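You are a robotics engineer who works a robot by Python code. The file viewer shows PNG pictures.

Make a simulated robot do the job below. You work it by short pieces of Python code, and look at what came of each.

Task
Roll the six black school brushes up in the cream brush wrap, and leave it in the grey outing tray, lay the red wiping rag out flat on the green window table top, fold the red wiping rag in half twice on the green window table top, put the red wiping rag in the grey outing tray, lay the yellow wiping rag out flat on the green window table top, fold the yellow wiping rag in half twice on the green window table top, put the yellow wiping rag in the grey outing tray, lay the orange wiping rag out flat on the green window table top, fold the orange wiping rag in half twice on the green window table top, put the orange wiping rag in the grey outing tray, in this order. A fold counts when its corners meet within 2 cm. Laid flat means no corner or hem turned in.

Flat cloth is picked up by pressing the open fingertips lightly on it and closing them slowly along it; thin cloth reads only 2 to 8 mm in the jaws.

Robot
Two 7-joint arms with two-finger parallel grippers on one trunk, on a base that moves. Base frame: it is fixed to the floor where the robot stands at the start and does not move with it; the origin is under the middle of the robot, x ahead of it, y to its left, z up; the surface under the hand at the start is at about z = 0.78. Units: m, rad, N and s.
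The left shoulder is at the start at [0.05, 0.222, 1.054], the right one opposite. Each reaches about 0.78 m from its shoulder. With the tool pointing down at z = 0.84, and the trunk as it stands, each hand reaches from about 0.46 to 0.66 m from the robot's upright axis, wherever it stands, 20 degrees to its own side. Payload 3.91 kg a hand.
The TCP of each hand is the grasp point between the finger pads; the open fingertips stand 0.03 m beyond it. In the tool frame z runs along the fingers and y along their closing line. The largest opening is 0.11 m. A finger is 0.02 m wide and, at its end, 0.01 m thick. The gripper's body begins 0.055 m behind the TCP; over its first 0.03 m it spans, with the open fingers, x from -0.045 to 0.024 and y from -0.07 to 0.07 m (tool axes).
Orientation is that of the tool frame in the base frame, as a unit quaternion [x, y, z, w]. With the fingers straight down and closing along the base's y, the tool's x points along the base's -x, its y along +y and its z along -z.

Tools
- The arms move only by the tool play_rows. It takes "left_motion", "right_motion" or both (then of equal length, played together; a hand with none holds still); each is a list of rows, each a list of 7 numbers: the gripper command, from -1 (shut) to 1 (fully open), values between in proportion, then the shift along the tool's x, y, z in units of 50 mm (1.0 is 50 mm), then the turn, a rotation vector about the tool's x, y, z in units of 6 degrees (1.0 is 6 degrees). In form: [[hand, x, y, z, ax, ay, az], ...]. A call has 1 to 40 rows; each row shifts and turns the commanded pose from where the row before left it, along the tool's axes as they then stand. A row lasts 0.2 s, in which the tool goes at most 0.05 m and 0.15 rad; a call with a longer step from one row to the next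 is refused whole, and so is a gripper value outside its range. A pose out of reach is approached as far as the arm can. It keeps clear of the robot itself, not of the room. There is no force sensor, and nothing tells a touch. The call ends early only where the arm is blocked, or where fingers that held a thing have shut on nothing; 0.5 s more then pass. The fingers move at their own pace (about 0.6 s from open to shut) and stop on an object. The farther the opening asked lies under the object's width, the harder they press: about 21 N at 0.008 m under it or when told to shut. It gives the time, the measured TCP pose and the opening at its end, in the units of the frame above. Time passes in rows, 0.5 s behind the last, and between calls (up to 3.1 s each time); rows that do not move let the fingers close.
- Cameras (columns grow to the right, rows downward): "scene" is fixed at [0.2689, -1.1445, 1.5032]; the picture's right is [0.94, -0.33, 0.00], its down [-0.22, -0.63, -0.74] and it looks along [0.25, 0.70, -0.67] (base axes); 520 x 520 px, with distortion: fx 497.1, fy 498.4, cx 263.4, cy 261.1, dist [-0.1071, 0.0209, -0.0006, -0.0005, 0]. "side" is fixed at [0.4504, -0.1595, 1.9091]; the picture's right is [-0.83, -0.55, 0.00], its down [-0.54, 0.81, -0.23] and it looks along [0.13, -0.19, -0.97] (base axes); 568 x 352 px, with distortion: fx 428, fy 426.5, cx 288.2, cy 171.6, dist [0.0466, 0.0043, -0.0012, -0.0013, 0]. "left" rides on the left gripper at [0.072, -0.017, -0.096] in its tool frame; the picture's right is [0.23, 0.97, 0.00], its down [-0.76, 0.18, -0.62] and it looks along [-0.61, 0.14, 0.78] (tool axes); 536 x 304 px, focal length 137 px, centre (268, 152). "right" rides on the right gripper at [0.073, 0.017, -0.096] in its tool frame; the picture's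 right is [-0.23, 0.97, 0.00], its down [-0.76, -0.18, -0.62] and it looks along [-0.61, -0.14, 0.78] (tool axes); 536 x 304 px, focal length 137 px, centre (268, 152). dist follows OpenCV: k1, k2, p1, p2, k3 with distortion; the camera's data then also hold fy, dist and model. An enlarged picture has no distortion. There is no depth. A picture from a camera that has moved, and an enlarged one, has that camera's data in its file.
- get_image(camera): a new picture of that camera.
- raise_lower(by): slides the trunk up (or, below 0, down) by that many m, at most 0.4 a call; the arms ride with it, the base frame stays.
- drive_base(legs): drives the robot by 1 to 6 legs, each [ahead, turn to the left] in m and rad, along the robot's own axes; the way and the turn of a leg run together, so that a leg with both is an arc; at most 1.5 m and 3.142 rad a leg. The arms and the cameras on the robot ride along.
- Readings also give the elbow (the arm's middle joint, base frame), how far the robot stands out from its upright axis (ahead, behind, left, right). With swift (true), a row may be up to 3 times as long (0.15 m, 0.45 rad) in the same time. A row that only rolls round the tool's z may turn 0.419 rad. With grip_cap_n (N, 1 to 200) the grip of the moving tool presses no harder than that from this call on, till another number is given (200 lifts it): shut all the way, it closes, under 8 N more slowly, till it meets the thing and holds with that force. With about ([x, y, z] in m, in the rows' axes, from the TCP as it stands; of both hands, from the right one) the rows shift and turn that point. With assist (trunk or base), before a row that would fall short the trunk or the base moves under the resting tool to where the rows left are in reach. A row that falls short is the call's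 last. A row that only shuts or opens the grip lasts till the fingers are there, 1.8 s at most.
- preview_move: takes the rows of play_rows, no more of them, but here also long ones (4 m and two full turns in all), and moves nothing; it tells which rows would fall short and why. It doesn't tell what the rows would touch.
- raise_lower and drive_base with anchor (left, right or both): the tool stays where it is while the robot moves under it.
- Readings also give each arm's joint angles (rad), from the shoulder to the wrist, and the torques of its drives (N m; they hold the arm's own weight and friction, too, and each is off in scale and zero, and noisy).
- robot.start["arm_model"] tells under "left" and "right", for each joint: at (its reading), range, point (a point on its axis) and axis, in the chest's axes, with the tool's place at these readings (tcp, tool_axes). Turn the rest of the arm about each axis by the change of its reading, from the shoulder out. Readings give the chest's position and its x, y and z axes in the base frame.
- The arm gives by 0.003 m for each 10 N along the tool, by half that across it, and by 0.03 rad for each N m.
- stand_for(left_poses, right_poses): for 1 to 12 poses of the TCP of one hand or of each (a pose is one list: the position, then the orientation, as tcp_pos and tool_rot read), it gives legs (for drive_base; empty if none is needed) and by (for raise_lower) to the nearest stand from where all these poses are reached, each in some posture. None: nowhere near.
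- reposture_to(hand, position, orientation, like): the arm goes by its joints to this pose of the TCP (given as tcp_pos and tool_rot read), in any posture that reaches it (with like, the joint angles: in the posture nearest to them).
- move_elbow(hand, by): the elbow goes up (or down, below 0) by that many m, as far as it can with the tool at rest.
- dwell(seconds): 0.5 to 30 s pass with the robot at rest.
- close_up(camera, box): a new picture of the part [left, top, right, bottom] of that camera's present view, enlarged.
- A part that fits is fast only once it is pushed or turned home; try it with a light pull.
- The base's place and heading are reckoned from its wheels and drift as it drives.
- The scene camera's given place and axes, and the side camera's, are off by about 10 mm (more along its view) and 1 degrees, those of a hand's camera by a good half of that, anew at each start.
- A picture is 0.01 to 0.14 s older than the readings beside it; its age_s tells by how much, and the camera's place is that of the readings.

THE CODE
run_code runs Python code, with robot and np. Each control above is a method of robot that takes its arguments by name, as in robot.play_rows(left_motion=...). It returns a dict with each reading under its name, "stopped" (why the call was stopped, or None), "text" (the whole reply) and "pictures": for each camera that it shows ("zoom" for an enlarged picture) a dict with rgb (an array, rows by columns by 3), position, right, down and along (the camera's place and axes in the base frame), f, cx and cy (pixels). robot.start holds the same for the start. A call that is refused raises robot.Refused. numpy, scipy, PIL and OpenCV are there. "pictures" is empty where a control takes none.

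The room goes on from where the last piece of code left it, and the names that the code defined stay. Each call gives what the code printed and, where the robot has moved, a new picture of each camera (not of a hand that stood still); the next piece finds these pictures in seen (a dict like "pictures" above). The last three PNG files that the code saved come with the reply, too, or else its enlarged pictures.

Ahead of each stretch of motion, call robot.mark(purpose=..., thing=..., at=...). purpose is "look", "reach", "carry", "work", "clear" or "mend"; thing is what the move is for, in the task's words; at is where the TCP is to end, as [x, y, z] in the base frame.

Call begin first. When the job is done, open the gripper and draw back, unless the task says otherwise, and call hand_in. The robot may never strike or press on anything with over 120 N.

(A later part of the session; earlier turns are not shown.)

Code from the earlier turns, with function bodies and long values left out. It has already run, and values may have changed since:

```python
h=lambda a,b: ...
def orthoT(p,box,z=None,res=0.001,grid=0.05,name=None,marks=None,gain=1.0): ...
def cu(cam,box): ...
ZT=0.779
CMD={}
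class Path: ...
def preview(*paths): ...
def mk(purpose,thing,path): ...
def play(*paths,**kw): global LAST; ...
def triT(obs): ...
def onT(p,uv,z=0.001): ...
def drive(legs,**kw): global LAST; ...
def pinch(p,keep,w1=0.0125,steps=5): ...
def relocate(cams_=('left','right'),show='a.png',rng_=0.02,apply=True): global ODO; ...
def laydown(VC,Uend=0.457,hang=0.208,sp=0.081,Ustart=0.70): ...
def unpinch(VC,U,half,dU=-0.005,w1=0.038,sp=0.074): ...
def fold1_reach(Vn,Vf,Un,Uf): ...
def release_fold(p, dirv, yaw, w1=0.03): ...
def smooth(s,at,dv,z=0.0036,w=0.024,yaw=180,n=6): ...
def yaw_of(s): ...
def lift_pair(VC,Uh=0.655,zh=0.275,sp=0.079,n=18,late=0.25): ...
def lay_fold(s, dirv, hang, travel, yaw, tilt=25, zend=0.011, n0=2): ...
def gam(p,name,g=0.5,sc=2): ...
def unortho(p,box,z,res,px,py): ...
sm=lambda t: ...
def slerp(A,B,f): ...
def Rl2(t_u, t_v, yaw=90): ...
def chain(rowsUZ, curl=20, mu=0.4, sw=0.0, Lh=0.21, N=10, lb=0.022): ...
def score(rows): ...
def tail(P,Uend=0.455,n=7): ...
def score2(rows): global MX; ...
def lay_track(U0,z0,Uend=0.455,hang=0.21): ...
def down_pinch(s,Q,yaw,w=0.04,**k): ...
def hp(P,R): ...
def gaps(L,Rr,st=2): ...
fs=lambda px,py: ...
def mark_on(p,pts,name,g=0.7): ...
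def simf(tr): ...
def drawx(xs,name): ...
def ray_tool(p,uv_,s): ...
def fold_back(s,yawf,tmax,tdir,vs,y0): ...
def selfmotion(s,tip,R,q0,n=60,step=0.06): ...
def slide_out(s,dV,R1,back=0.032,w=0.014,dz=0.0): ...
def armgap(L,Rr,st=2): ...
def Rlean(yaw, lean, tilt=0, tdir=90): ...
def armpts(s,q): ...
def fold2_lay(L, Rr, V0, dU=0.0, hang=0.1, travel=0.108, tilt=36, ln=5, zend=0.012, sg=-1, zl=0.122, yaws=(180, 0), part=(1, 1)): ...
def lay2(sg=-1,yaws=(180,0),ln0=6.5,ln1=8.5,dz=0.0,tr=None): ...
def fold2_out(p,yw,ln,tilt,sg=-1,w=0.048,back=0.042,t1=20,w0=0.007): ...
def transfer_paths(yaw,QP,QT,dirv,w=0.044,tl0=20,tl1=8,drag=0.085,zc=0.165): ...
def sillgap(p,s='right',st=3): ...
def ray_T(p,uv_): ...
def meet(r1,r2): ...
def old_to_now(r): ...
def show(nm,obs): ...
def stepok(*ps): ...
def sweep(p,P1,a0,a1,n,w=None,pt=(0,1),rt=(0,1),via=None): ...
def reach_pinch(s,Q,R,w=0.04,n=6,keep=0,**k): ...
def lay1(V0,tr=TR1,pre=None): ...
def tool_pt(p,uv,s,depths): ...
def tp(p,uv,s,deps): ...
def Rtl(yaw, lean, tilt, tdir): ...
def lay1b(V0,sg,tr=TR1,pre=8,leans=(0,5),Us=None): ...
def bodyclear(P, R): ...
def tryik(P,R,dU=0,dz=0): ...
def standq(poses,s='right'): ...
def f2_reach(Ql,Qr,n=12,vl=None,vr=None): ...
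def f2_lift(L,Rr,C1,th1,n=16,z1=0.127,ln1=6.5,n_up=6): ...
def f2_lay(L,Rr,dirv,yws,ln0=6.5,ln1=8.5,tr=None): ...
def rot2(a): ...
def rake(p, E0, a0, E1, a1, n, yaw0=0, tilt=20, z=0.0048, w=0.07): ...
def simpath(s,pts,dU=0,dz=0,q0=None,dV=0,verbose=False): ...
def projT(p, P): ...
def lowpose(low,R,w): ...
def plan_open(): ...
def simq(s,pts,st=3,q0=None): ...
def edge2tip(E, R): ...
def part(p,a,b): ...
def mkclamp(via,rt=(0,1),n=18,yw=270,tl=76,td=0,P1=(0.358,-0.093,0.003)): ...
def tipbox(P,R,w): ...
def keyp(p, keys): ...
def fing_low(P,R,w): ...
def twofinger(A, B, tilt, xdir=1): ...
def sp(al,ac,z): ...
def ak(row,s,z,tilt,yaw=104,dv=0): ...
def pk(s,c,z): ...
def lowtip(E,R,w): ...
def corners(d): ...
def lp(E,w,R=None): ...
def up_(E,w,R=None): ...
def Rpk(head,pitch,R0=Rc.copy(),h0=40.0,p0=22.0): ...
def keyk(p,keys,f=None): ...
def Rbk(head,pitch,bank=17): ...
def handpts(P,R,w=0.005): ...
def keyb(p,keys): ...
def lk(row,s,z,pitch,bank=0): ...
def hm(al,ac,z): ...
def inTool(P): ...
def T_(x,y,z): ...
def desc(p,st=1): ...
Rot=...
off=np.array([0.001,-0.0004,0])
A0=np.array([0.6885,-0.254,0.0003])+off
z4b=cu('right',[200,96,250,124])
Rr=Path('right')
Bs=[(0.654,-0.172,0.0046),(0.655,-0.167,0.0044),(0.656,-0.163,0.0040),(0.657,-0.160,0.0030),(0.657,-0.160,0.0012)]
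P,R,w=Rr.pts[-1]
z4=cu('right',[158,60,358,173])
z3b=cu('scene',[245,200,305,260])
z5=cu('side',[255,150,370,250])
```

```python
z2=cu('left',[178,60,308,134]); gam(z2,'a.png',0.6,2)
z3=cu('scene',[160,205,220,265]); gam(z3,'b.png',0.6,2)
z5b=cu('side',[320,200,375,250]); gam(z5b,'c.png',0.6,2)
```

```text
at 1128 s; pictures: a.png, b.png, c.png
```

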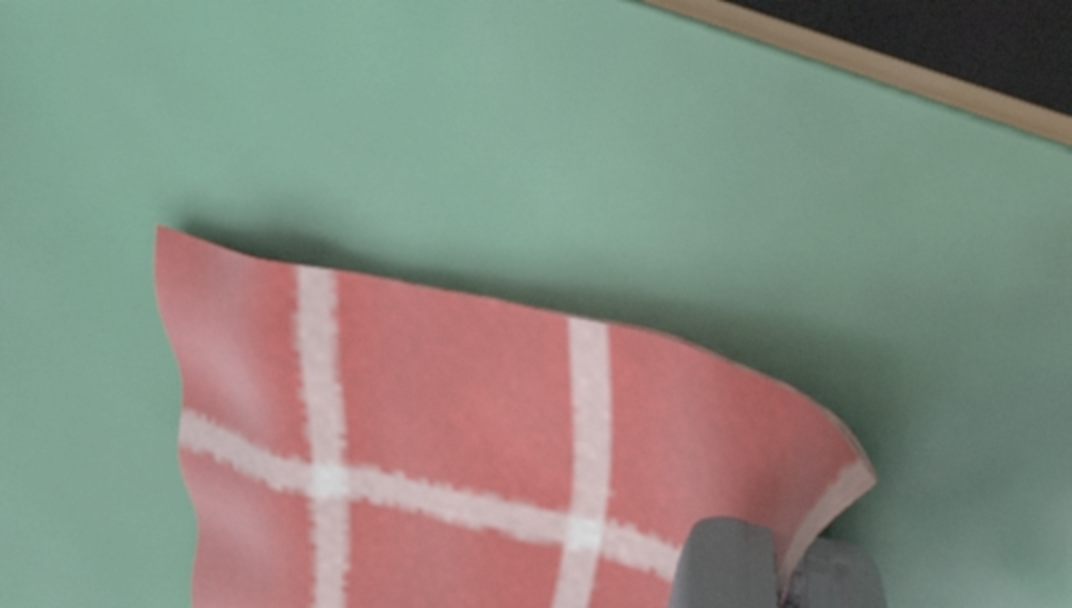

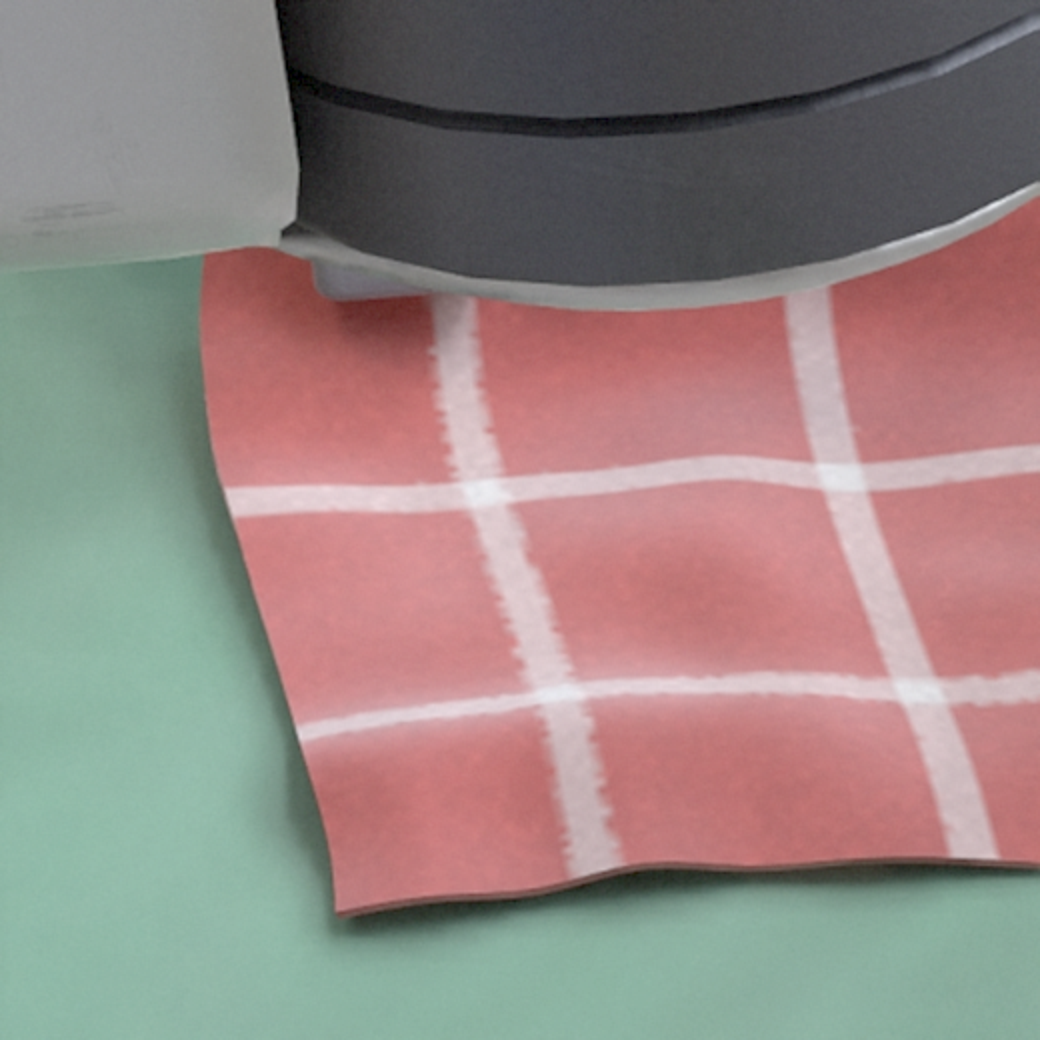

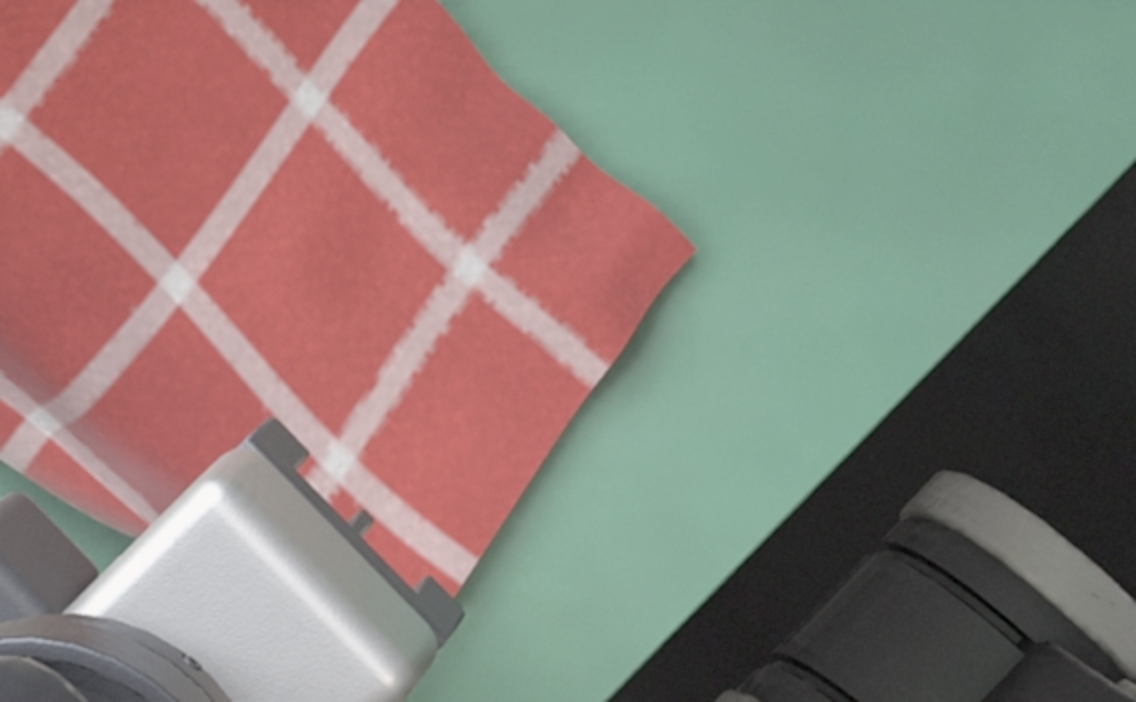

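```python
sv={s:CMD[s] for s in CMD}
o=f2_reach(np.array([0.555,-0.19,0]),np.array([0.557,-0.262,0]),n=14)
for p in o: desc(p,3); print()
try:
    CMD['left']=o[0].pts[-1]; CMD['right']=o[1].pts[-1]
    L=Path('left'); Rr=Path('right')
    print(f2_lift(L,Rr,np.array([0.47,-0.226]),0))
    desc(L,3); desc(Rr,3)
    n0=len(L.pts)
    print(f2_lay(L,Rr,np.array([1.0,0,0]),(90,-90)))
    desc(part(L,n0-1,len(L.pts)-1),1)
    n1=len(L.pts)
    print(fold2_out(L,90,8.5,25))
    desc(part(L,n1-1,len(L.pts)-1),1)
except Exception as e:
    import traceback; traceback.print_exc()
finally:
    for s in sv: CMD[s]=sv[s]
```

```text
0 [ 0.456 -0.182  0.012] tilt 25 tdir -90 x [-1.  0. -0.] w 0.0
3 [ 0.471 -0.183  0.013] tilt 21 tdir -99 x [-0.92  0.38 -0.09] w 0.023
6 [ 0.496 -0.185  0.014] tilt 15 tdir -106 x [-0.7   0.7  -0.13] w 0.0459
9 [ 0.524 -0.187  0.015] tilt 10 tdir -108 x [-0.37  0.92 -0.13] w 0.0689
12 [ 0.546 -0.189  0.016] tilt 5 tdir -90 x [ 0.    1.   -0.09] w 0.075
14 [ 0.555 -0.19   0.016] tilt 5 tdir -90 x [ 0.    1.   -0.09] w 0.075

0 [ 0.671 -0.21   0.033] tilt 1 tdir 109 x [0.95 0.32 0.  ] w 0.0891
3 [ 0.657 -0.217  0.031] tilt 2 tdir 124 x [ 1.   -0.09 -0.02] w 0.0856
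6 [ 0.635 -0.226  0.028] tilt 3 tdir 116 x [ 0.87 -0.49 -0.04] w 0.082
9 [ 0.609 -0.238  0.024] tilt 4 tdir 107 x [ 0.6  -0.8  -0.06] w 0.0784
12 [ 0.584 -0.25   0.02 ] tilt 5 tdir 96 x [ 0.22 -0.97 -0.08] w 0.075
15 [ 0.565 -0.258  0.017] tilt 5 tdir 90 x [ 0.   -1.   -0.09] w 0.075
17 [ 0.557 -0.262  0.016] tilt 5 tdir 90 x [ 0.   -1.   -0.09] w 0.075

(<Path object at 0x7f5fed0027b0>, <Path object at 0x7f5fed002b10>)
0 [ 0.555 -0.19   0.016] tilt 5 tdir -90 x [ 0.    1.   -0.09] w 0.075
3 [ 0.555 -0.19   0.051] tilt 5 tdir -90 x [ 0.    1.   -0.09] w 0
6 [ 0.554 -0.19   0.11 ] tilt 5 tdir -90 x [ 0.    1.   -0.09] w 0
9 [ 0.538 -0.19   0.127] tilt 6 tdir -90 x [ 0.   1.  -0.1] w 0
12 [ 0.513 -0.19   0.127] tilt 6 tdir -90 x [ 0.    0.99 -0.1 ] w 0
15 [ 0.487 -0.19   0.127] tilt 6 tdir -90 x [ 0.    0.99 -0.11] w 0
18 [ 0.471 -0.19   0.127] tilt 6 tdir -90 x [ 0.    0.99 -0.11] w 0
19 [ 0.47  -0.19   0.127] tilt 7 tdir -90 x [ 0.    0.99 -0.11] w 0
0 [ 0.557 -0.262  0.016] tilt 5 tdir 90 x [ 0.   -1.   -0.09] w 0.075
3 [ 0.557 -0.262  0.051] tilt 5 tdir 90 x [ 0.   -1.   -0.09] w 0
6 [ 0.556 -0.262  0.11 ] tilt 5 tdir 90 x [ 0.   -1.   -0.09] w 0
9 [ 0.54  -0.262  0.127] tilt 6 tdir 90 x [ 0.  -1.  -0.1] w 0
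12 [ 0.513 -0.262  0.127] tilt 6 tdir 90 x [ 0.   -0.99 -0.1 ] w 0
15 [ 0.487 -0.262  0.127] tilt 6 tdir 90 x [ 0.   -0.99 -0.11] w 0
18 [ 0.471 -0.262  0.127] tilt 6 tdir 90 x [ 0.   -0.99 -0.11] w 0
19 [ 0.47  -0.262  0.127] tilt 7 tdir 90 x [ 0.   -0.99 -0.11] w 0
(<Path object at 0x7f5fed0027b0>, <Path object at 0x7f5fed002b10>)
0 [ 0.47  -0.19   0.127] tilt 7 tdir -90 x [ 0.    0.99 -0.11] w 0
1 [ 0.472 -0.19   0.124] tilt 10 tdir -135 x [-0.01  0.99 -0.12] w 0
2 [ 0.477 -0.19   0.12 ] tilt 16 tdir -152 x [-0.03  0.99 -0.13] w 0
3 [ 0.486 -0.19   0.113] tilt 22 tdir -159 x [-0.05  0.99 -0.13] w 0
4 [ 0.502 -0.19   0.104] tilt 27 tdir -162 x [-0.06  0.99 -0.13] w 0
5 [ 0.523 -0.19   0.094] tilt 30 tdir -163 x [-0.07  0.99 -0.13] w 0
6 [ 0.544 -0.19   0.08 ] tilt 31 tdir -163 x [-0.07  0.99 -0.13] w 0
7 [ 0.563 -0.19   0.063] tilt 32 tdir -164 x [-0.08  0.99 -0.13] w 0
8 [ 0.578 -0.19   0.046] tilt 32 tdir -164 x [-0.08  0.99 -0.13] w 0
9 [ 0.59  -0.19   0.031] tilt 32 tdir -164 x [-0.08  0.99 -0.13] w 0
10 [ 0.598 -0.19   0.02 ] tilt 32 tdir -164 x [-0.08  0.99 -0.13] w 0
11 [ 0.603 -0.19   0.014] tilt 32 tdir -164 x [-0.08  0.99 -0.13] w 0
<Path object at 0x7f5fed0027b0>
0 [ 0.606 -0.19   0.012] tilt 32 tdir -164 x [-0.08  0.99 -0.13] w 0
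1 [ 0.601 -0.19   0.015] tilt 32 tdir -164 x [-0.08  0.99 -0.13] w 0.018
2 [ 0.595 -0.19   0.019] tilt 32 tdir -164 x [-0.08  0.99 -0.13] w 0.033
3 [ 0.588 -0.19   0.023] tilt 32 tdir -164 x [-0.08  0.99 -0.13] w 0.048
4 [ 0.588 -0.19   0.023] tilt 32 tdir -164 x [-0.08  0.99 -0.13] w 0.048
5 [ 0.588 -0.198  0.026] tilt 25 tdir -169 x [-0.05  1.   -0.07] w 0.048
6 [ 0.588 -0.207  0.029] tilt 19 tdir -178 x [-0.02  1.   -0.  ] w 0.048
7 [ 0.588 -0.215  0.032] tilt 13 tdir 164 x [-0.01  1.    0.06] w 0.048
8 [ 0.588 -0.224  0.035] tilt 10 tdir 130 x [-0.    0.99  0.13] w 0.048
at 1128 s; pictures: none, as the robot has not moved
```

```python
P0,R0,w0=CMD['left']
L=Path('left'); Rr=Path('right')
L.add(P0+[0,0.003,0.001],R0,0.013).add(P0+[0,0.010,0.001],R0,0.018).add(P0+[0,0.017,0.001],R0,0.018).add(P0+[0,0.024,0.004],R0,0.018).add(P0+[0.002,0.030,0.018],R0,0.02)
RLq=Rlean(95,5); RRq=Rlean(-85,5); print(np.round(RLq[:,2],3),np.round(RRq[:,2],3))
L.to(np.array([0.556,-0.184,0.04]),RLq,0.05,n=16,via=[np.array([0.50,-0.15,0.05])])
Rr.to(np.array([0.561,-0.264,0.04]),RRq,0.05,n=21,via=[np.array([0.62,-0.275,0.05])])
print(len(L.pts),len(Rr.pts),stepok(L,Rr)); r=preview(L,Rr); print(r['text'][:200]); armgap(L,Rr,2)
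```

```text
[ 0.008 -0.087 -0.996] [-0.008  0.087 -0.996]
max step 0.095 0.015
22 22 True
21 rows: every row is in reach
every row is in reach
(0, 122, (0.12)) (2, 127, (0.1)) (4, 130, (0.1)) (6, 122, (0.12)) (8, 107, (0.12)) (10, 89, (0.13)) (12, 70, (0.13)) (14, 50, (0.14)) (16, 30, (0.13)) (18, 14, (0.13)) (20, 4, (0.13)) (21, 2, (0.13))
[ 1.91  0.32 -2.    1.78  1.85 -1.12 -0.15] [ 1.71  0.5  -1.77  1.82 -1.46  1.33  2.78]
at 1128 s; pictures: scene, side
```

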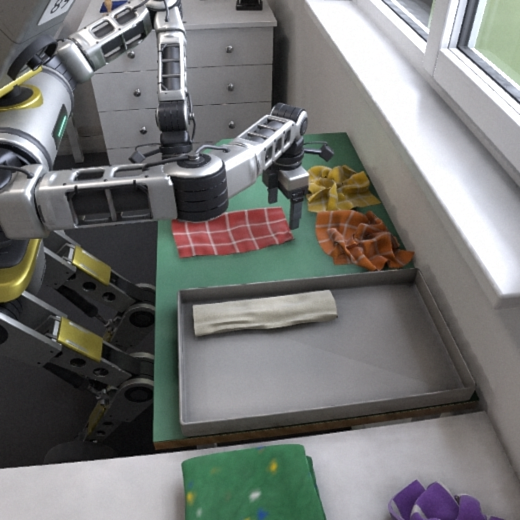

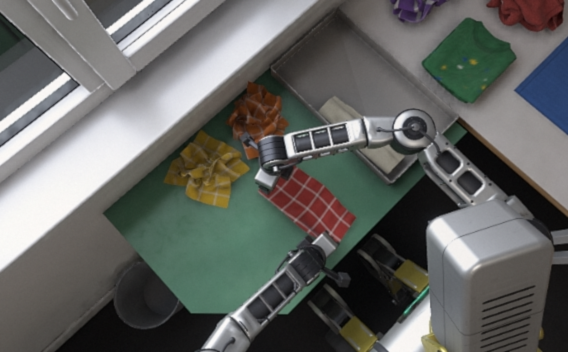

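```python
L=Path('left'); Rr=Path('right')
L.add(P0+[0,0.003,0.001],R0,0.013).add(P0+[0,0.010,0.001],R0,0.018).add(P0+[0,0.017,0.001],R0,0.018).add(P0+[0,0.024,0.004],R0,0.018).add(P0+[0.002,0.030,0.018],R0,0.02)
RLq=Rlean(95,6); RRq=Rlean(-85,6)
L.to(np.array([0.555,-0.176,0.04]),RLq,0.05,n=14,via=[np.array([0.50,-0.15,0.05])])
Rr.to(np.array([0.562,-0.272,0.04]),RRq,0.05,n=19,via=[np.array([0.62,-0.28,0.05])])
assert stepok(L,Rr); r=preview(L,Rr); assert 'every row' in r['text']; armgap(L,Rr,2)
mk('reach','red wiping rag',L)
r=play(L,Rr)
z2=cu('left',[40,30,500,200]); gam(z2,'a.png',0.7,2)
z4=cu('right',[40,30,500,200]); gam(z4,'b.png',0.7,2)
z3=cu('scene',[160,160,310,290]); gam(z3,'c.png',0.7,2)
```

```text
max step 0.108 0.015
19 rows: every row is in reach
(0, 122, (0.12)) (2, 127, (0.1)) (4, 131, (0.1)) (6, 123, (0.12)) (8, 107, (0.13)) (10, 88, (0.13)) (12, 69, (0.14)) (14, 49, (0.14)) (16, 33, (0.13)) (18, 22, (0.13)) (19, 18, (0.13))
[ 1.91  0.36 -2.01  1.81  1.84 -1.1  -0.16] [ 1.7   0.54 -1.77  1.83 -1.45  1.32  2.76]
left tip [ 0.5537 -0.1754  0.0409] err mm [-1.3  0.6  0.9] rot err [ 0.2 -0.  -0.2] w 0.0499 q [ 1.9   0.36 -1.99  1.81  1.83 -1.12 -0.16] tq [11.9, 1.17, 5.4, -1.21]
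right tip [ 0.5619 -0.2718  0.0389] err mm [-0.1  0.2 -1.1] rot err [ 0.  -0.1  0.1] w 0.049 q [ 1.73  0.53 -1.8   1.84 -1.44  1.29  2.75] tq [12.35, -0.41, 6.57, 0.24]
at 1133 s; pictures: scene, right, left, side, a.png, b.png, c.png
```

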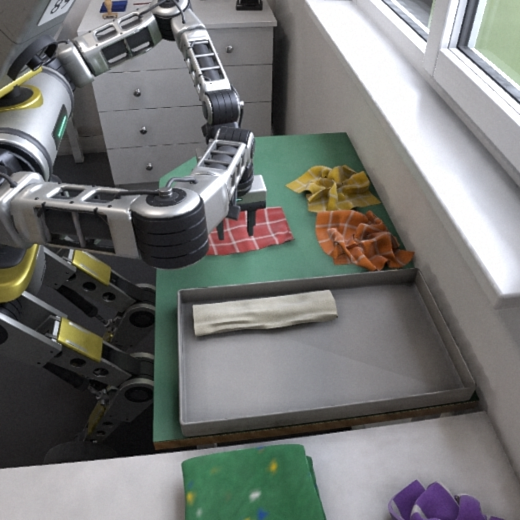

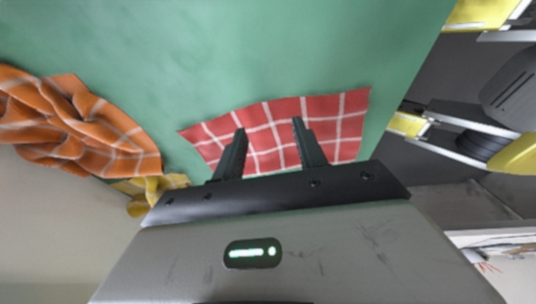

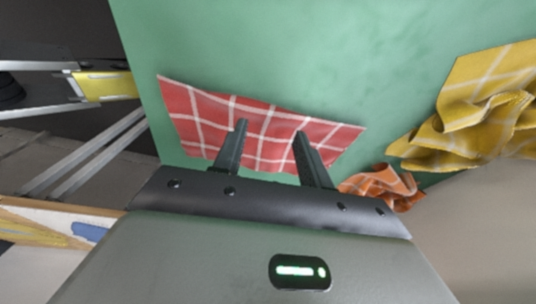

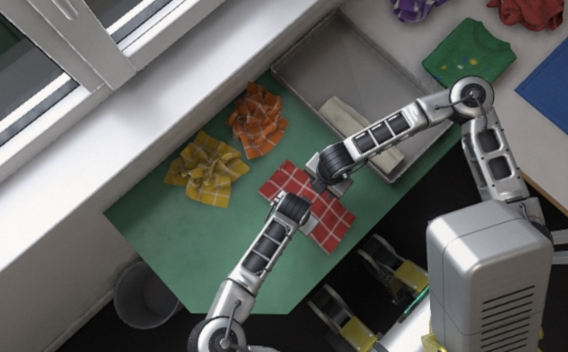

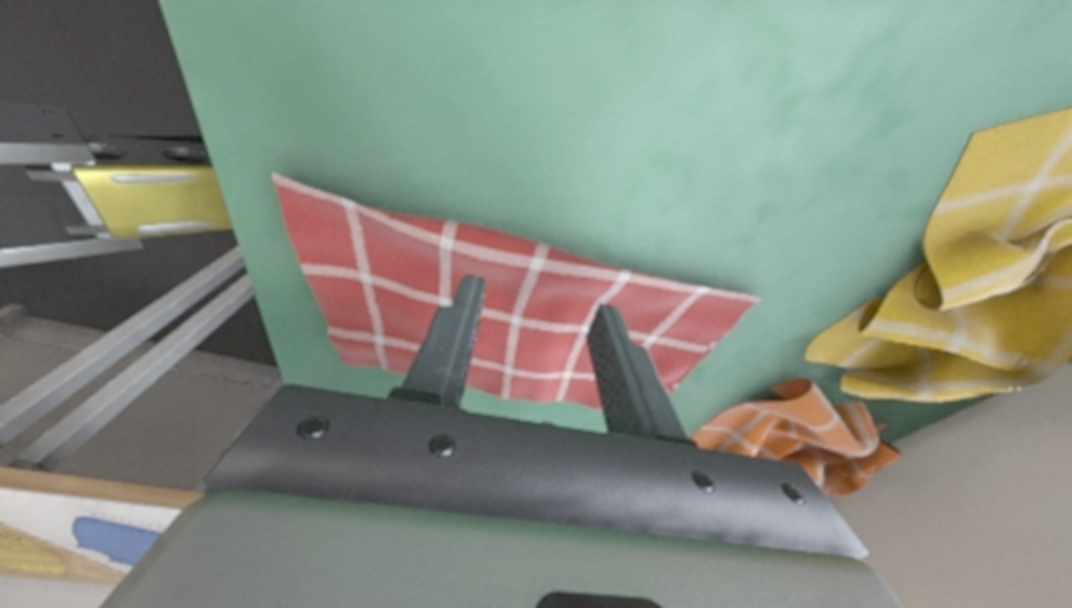

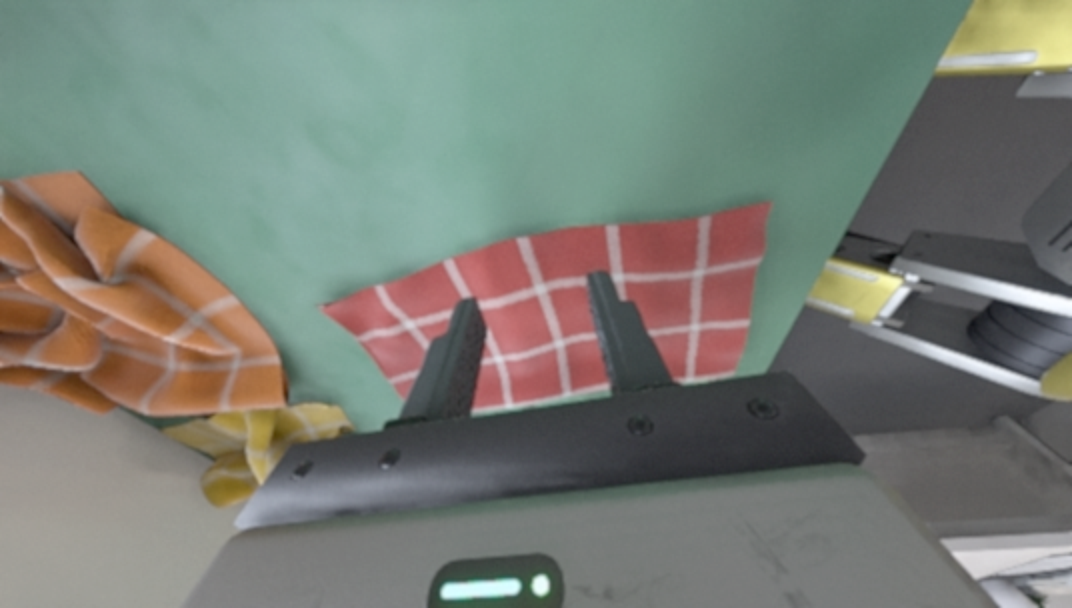

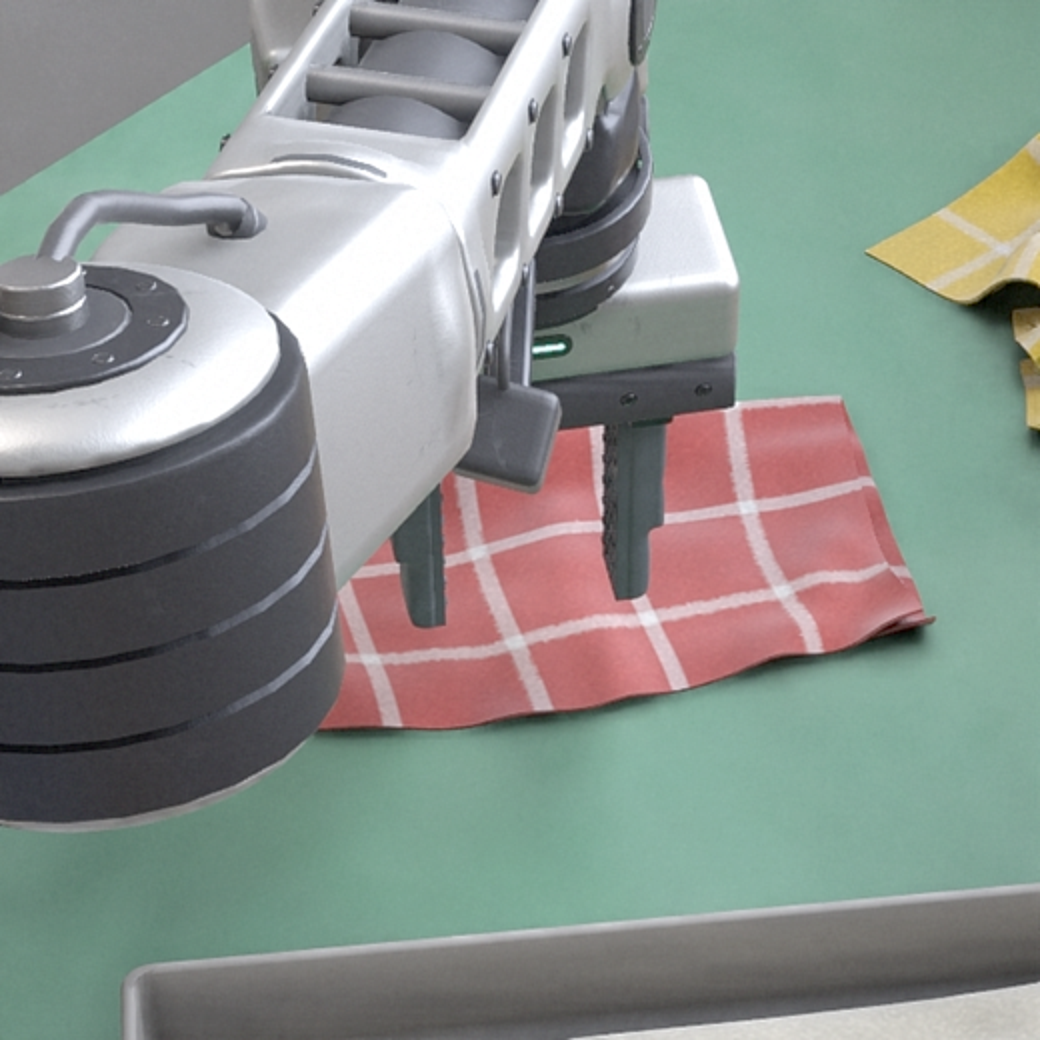

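```python
z2b=cu('left',[145,65,235,165]); gam(z2b,'a.png',0.6,2)
z4b=cu('right',[315,75,395,170]); gam(z4b,'b.png',0.5,2)
z5=cu('side',[255,150,370,260]); orthoT(z5,(0.41,0.70,-0.33,-0.13),z=ZT+0.005,name='c.png',res=0.0003,grid=0.02)
```

```text
at 1133 s; pictures: a.png, b.png, c.png
```

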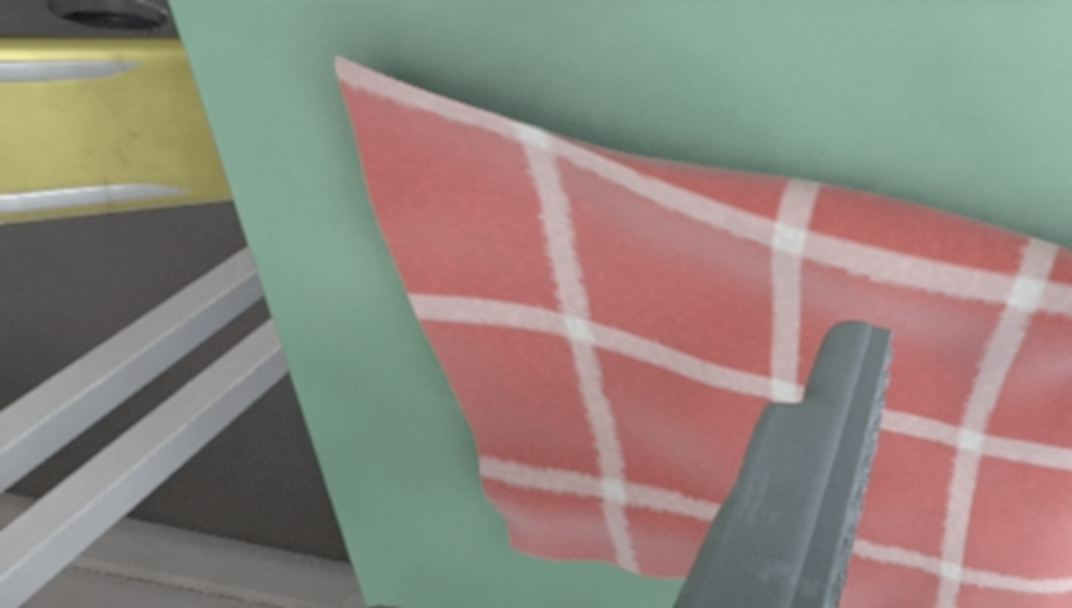

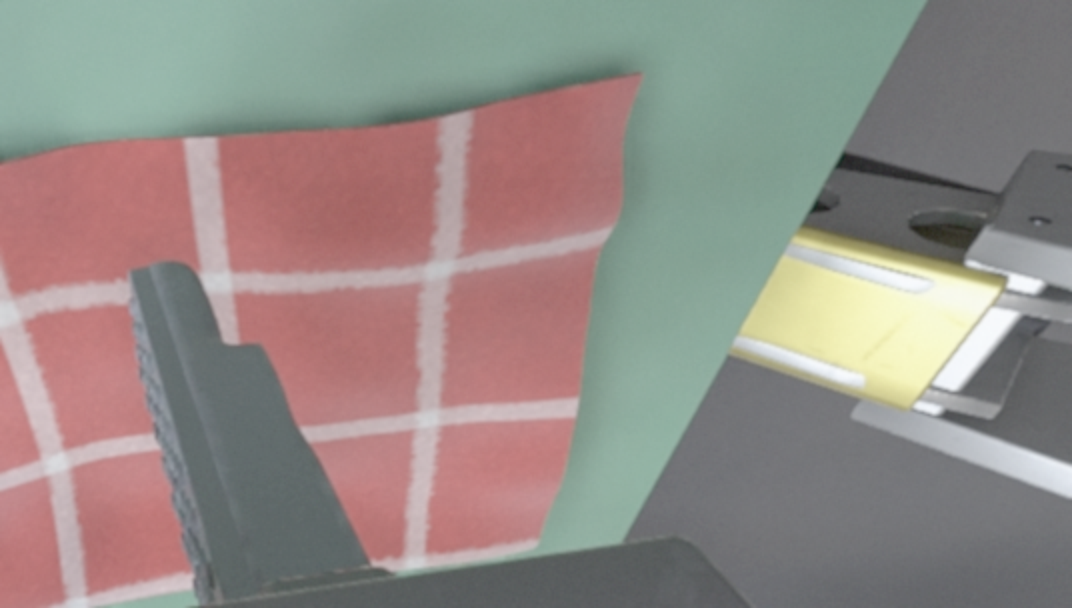

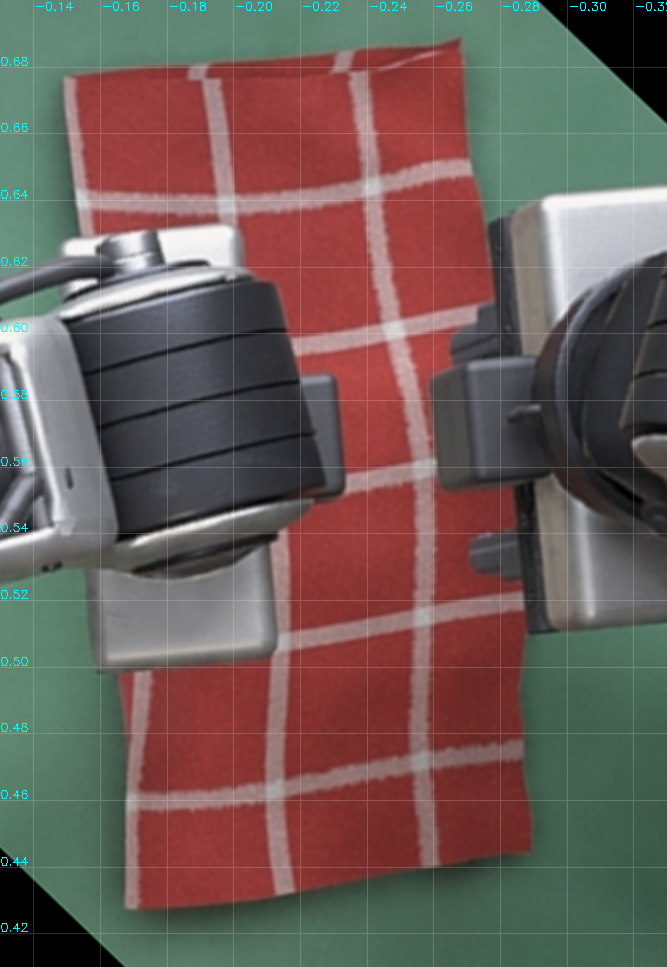

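```python
def sd(U,V,z=0.005):
    uv=projT(z5,np.array([U,V,z])); return tuple(np.ravel(uv))
print(sd(0.4275,-0.1675))
for nm,a,b,c in [('near apex',(337,58),(538,552),(0.4272,-0.1675)),('x1',(537,135),(415,565),(0.4596,-0.1695)),('s2 hem',(413,307),(578,406),(0.4322,-0.2155)),('s1 hem',(481,466),(613,235),(0.4402,-0.259)),('c1',(511,546),(642,72),(0.4447,-0.2893)),('x s1',(612,490),(442,268),(0.4715,-0.2555)),('x s2',(577,328),(428,420),(0.4625,-0.2125))]:
    X,e=triT([(z2b,h(*a)),(z4b,h(*b)),(z5,sd(*c))]); print(nm,np.round(X,4),np.round(e*1000,1))
print('mid crease',triT([(z2,h(537,261)),(z4,h(570,392))]),'mid s2',triT([(z2,h(517,317)),(z4,h(559,344))]),'mid s1',triT([(z2,h(509,367)),(z4,h(540,289))]),'mid hem',triT([(z2,h(506,399)),(z4,h(523,238))]))
```

```text
(np.float64(334.92734085094077), np.float64(334.8762079530893))
near apex [ 0.4277 -0.1664  0.0096] [0.5 0.4 0.7]
x1 [ 0.4599 -0.168   0.0113] [0.6 0.6 0.9]
s2 hem [ 0.4319 -0.2147  0.0073] [0.8 0.4 0.6]
s1 hem [ 0.4397 -0.2584  0.0062] [0.5 0.2 0.6]
c1 [ 0.4439 -0.2891  0.0039] [1.1 0.3 0.9]
x s1 [ 0.4709 -0.2554  0.0062] [0.8 0.3 0.6]
x s2 [ 0.4626 -0.212   0.0031] [0.8 0.9 0.7]
mid crease (array([ 0.5485, -0.167 ,  0.0109]), array([0.0006, 0.0006])) mid s2 (array([ 0.5517, -0.2105,  0.003 ]), array([0.0008, 0.0008])) mid s1 (array([ 0.5592, -0.2557,  0.0028]), array([0.001, 0.001])) mid hem (array([ 0.5651, -0.2887,  0.0057]), array([0., 0.]))
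at 1133 s; pictures: none, as the robot has not moved
```

```python
Ql=np.array([0.5522+0.0012,-0.181-0.0006,0.0022]); Qr=np.array([0.5654+0.0004,-0.267-0.0003,0.0022])
RLq=Rlean(97,5.5); RRq=Rlean(-81,5.5)
L=Path('left'); Rr=Path('right')
for p,Q,R in ((L,Ql,RLq),(Rr,Qr,RRq)):
    p.to(Q+[0,0,0.014],R,0.052,n=4)
    p.add(Q+[0,0,0.005],R,0.052).add(Q,R,0.052).add(Q,R,0.052)
    for w in (0.045,0.038,0.031,0.024,0.018,0.0125): p.add(Q,R,w)
    p.add(Q+[0,0,0.0008],R,0.0).add(Q+[0,0,0.0012],R,0.0).wait(1)
assert stepok(L,Rr); r=preview(L,Rr); assert 'every row' in r['text']; armgap(L,Rr,4)
mk('reach','red wiping rag',L)
r=play(L,Rr)
z2=cu('left',[188,75,348,166]); gam(z2,'a.png',0.7,2)
z4=cu('right',[188,75,348,166]); gam(z4,'b.png',0.7,2)
z3=cu('scene',[195,195,295,275]); gam(z3,'c.png',0.7,2)
```

```text
max step 0.022 0.009
16 rows: every row is in reach
(0, 18, (0.13)) (4, 6, (0.11)) (8, 6, (0.09)) (12, 6, (0.09)) (16, 6, (0.09))
[ 1.84  0.32 -2.04  1.79  1.76 -1.05 -0.08] [ 1.66  0.49 -1.84  1.79 -1.5   1.25  2.68]
left tip [ 0.552  -0.1801  0.0048] err mm [-1.4  1.5  1.4] rot err [ 0.2 -0.2 -0. ] w 0.0087 q [ 1.83  0.33 -2.03  1.8   1.74 -1.06 -0.08] tq [11.04, 1.21, 4.62, -0.75]
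right tip [ 0.5652 -0.2663  0.0041] err mm [-0.6  1.   0.7] rot err [ 0.4 -0.  -0. ] w 0.005 q [ 1.67  0.49 -1.86  1.79 -1.49  1.23  2.68] tq [11.25, 0.38, 4.79, 0.1]
at 1142 s; pictures: scene, right, left, side, a.png, b.png, c.png
```

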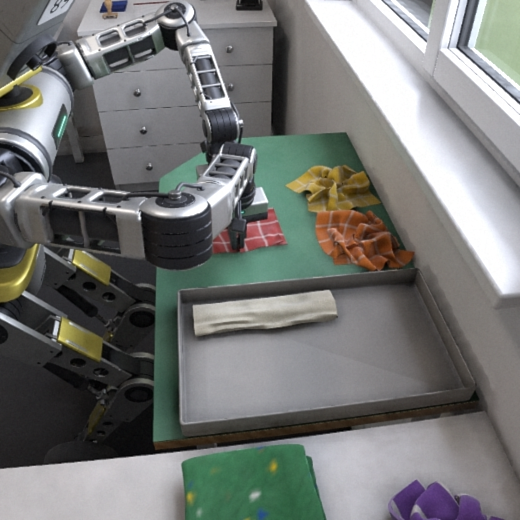

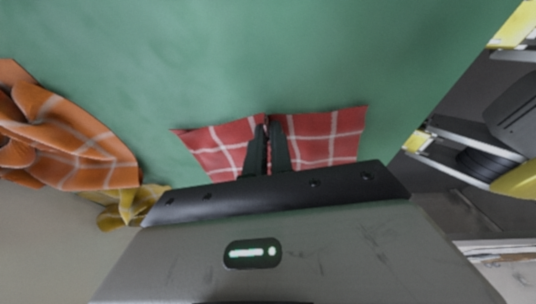

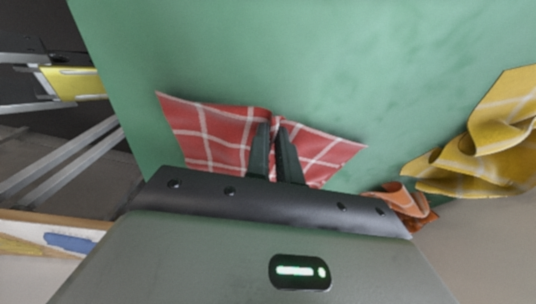

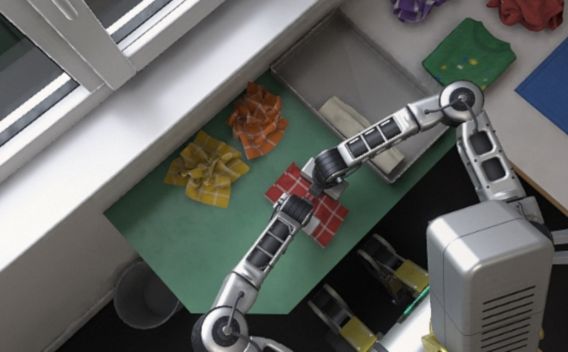

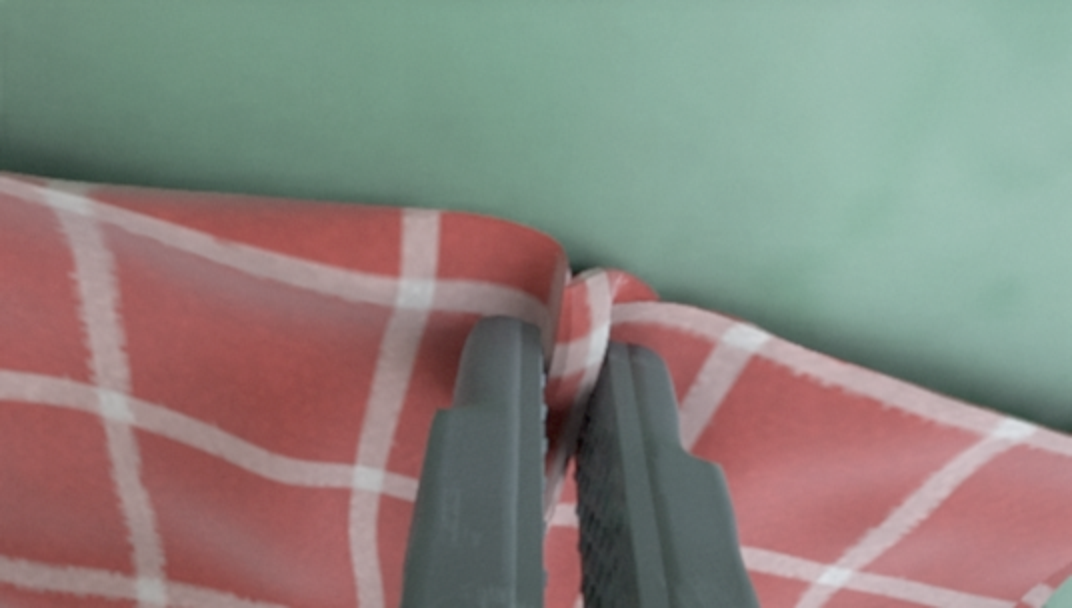

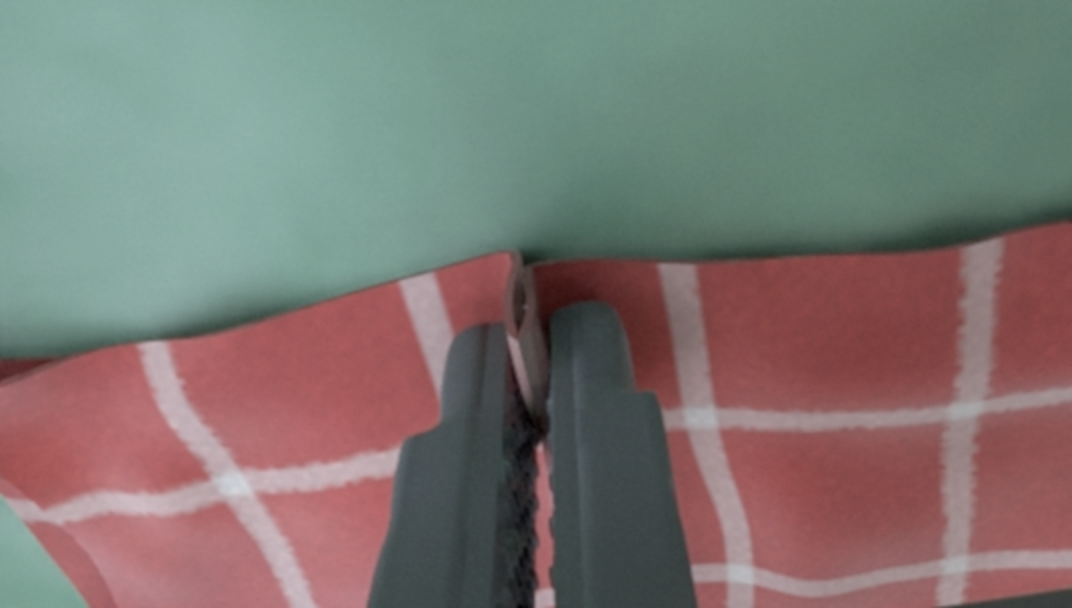

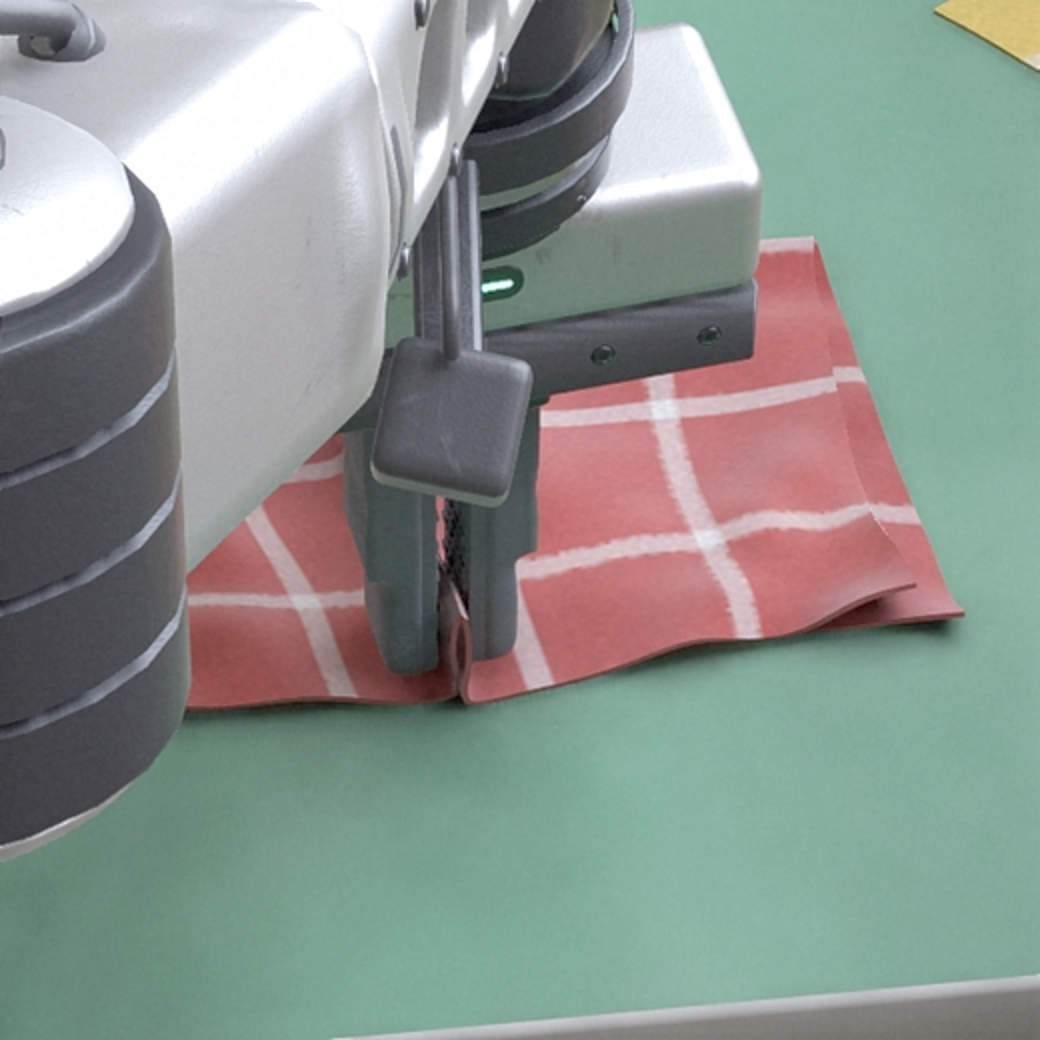

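```python
print('c3',onT(z3,h(963,612),0.008),'c4',onT(z3,h(915,585),0.012),'far apex',onT(z3,h(815,238),0.006))
z4b=cu('right',[160,105,220,160]); gam(z4b,'a.png',0.6,2)
z4c=cu('right',[248,100,288,135]); gam(z4c,'b.png',0.5,2)
z5=cu('side',[255,150,370,260]); orthoT(z5,(0.41,0.70,-0.33,-0.13),z=ZT+0.005,name='c.png',res=0.0003,grid=0.02)
```

```text
c3 [ 0.6708 -0.2781  0.008 ] c4 [ 0.6616 -0.2733  0.012 ] far apex [ 0.6592 -0.1502  0.006 ]
at 1142 s; pictures: a.png, b.png, c.png
```

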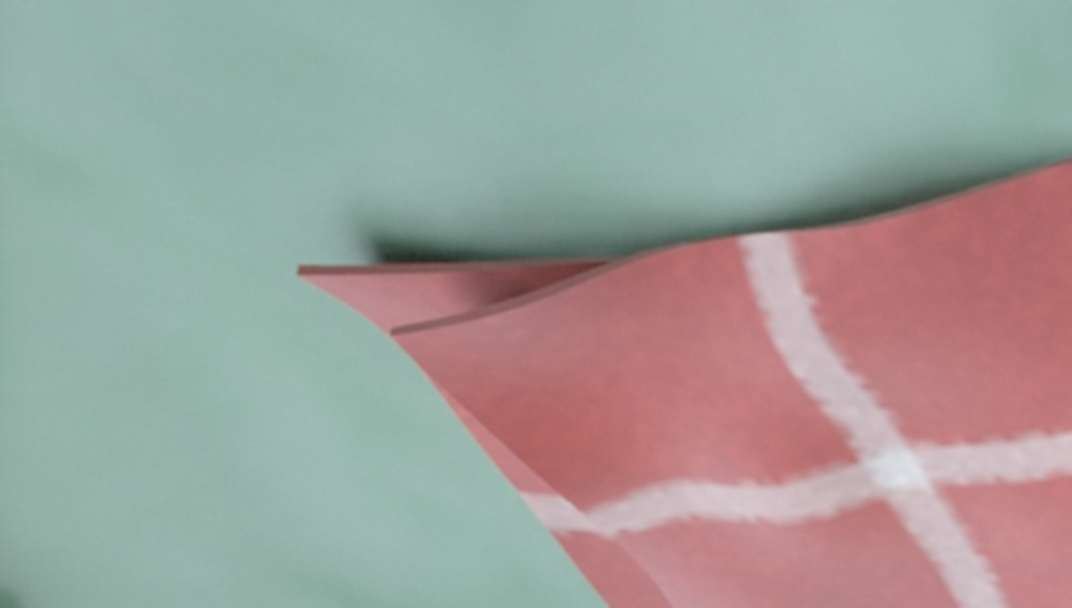

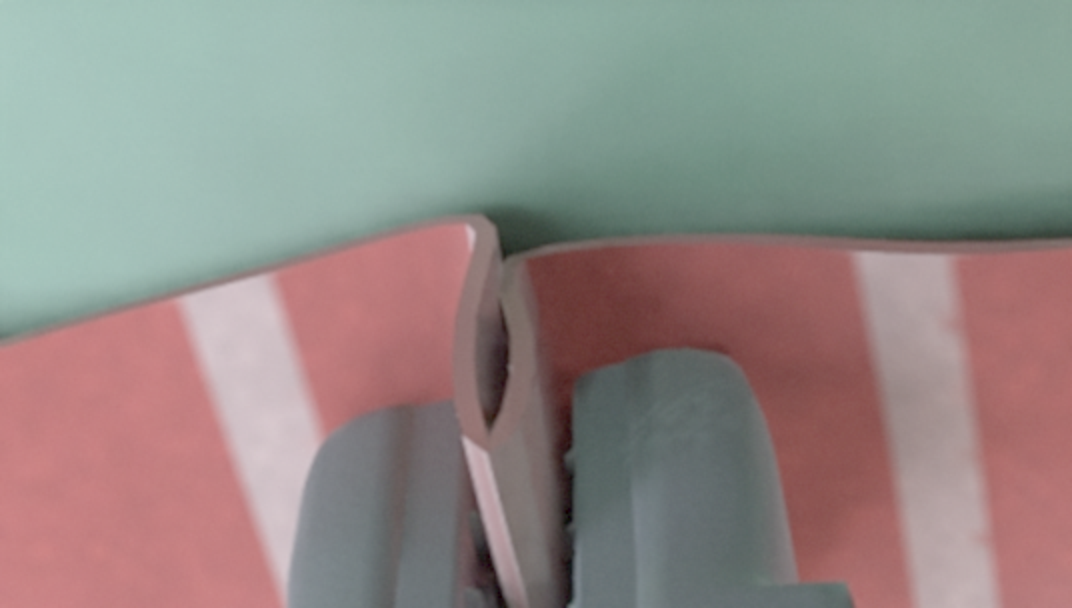

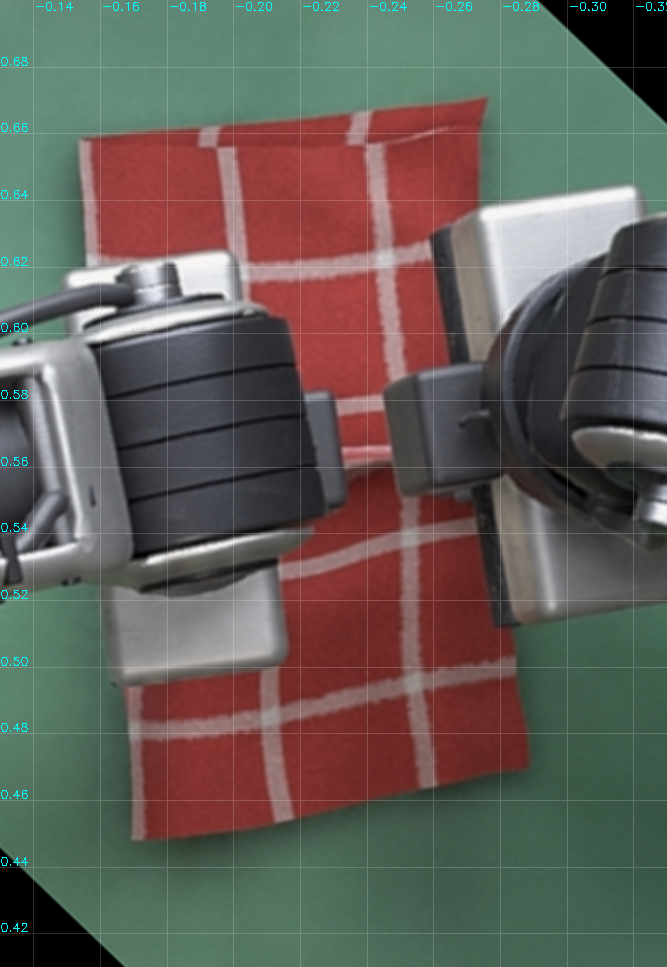

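```python
def pairpose(C,th,sep,ln,tilt):
    d=np.array([np.cos(np.radians(th)),np.sin(np.radians(th)),0]); e=np.array([-d[1],d[0],0]); C=np.array(C)
    Rt=Rot.from_rotvec(e*np.radians(tilt)).as_matrix()
    return (C+e*sep/2, Rt@Rlean(90+th,ln)),(C-e*sep/2, Rt@Rlean(-90+th,ln))
pl0=CMD['left'][0]; pr0=CMD['right'][0]; C0=(pl0+pr0)/2; sep=np.linalg.norm(pl0-pr0); print(C0,sep)
from scipy.interpolate import PchipInterpolator as PC
def pairkeys(L,Rr,keys,w=0.0):
    K=np.array(keys,float); f=PC(K[:,0],K[:,1:])
    for i in range(1,int(K[-1,0])+1):
        U,V,z,th,sp,ln,tl=f(i); a,b=pairpose((U,V,z),th,sp,ln,tl); L.add(a[0],a[1],w); Rr.add(b[0],b[1],w)
L=Path('left'); Rr=Path('right')
pairkeys(L,Rr,[(0,*C0,8,sep,5.5,0),(2,C0[0],C0[1],0.014,8,sep,5.5,0),(8,C0[0]-0.004,C0[1],0.112,7,sep,6.5,0),(14,0.47,-0.219,0.130,0,sep,7,10),(20,0.395,-0.21,0.127,-8,sep,7,22)])
print(np.round(L.pts[-1][1][:,2],2),stepok(L,Rr)); r=preview(L,Rr); print(r['text'][:300]); armgap(L,Rr,2)
```

```text
[ 0.5596 -0.2245  0.0034] 0.08659243615928593
max step 0.046 0.021
[-0.39 -0.07 -0.92] True
20 rows: every row is in reach
every row is in reach
(0, 6, (0.09)) (2, 7, (0.1)) (4, 7, (0.13)) (6, 9, (0.18)) (8, 10, (0.2)) (10, 11, (0.21)) (12, 11, (0.22)) (14, 12, (0.22)) (16, 12, (0.21)) (18, 12, (0.21)) (20, 12, (0.2))
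[ 1.96  0.46 -1.76  2.05  2.28 -1.37 -0.24] [ 2.28  0.49 -2.08  2.18 -0.66  1.06  2.96]
at 1142 s; pictures: scene, side
```

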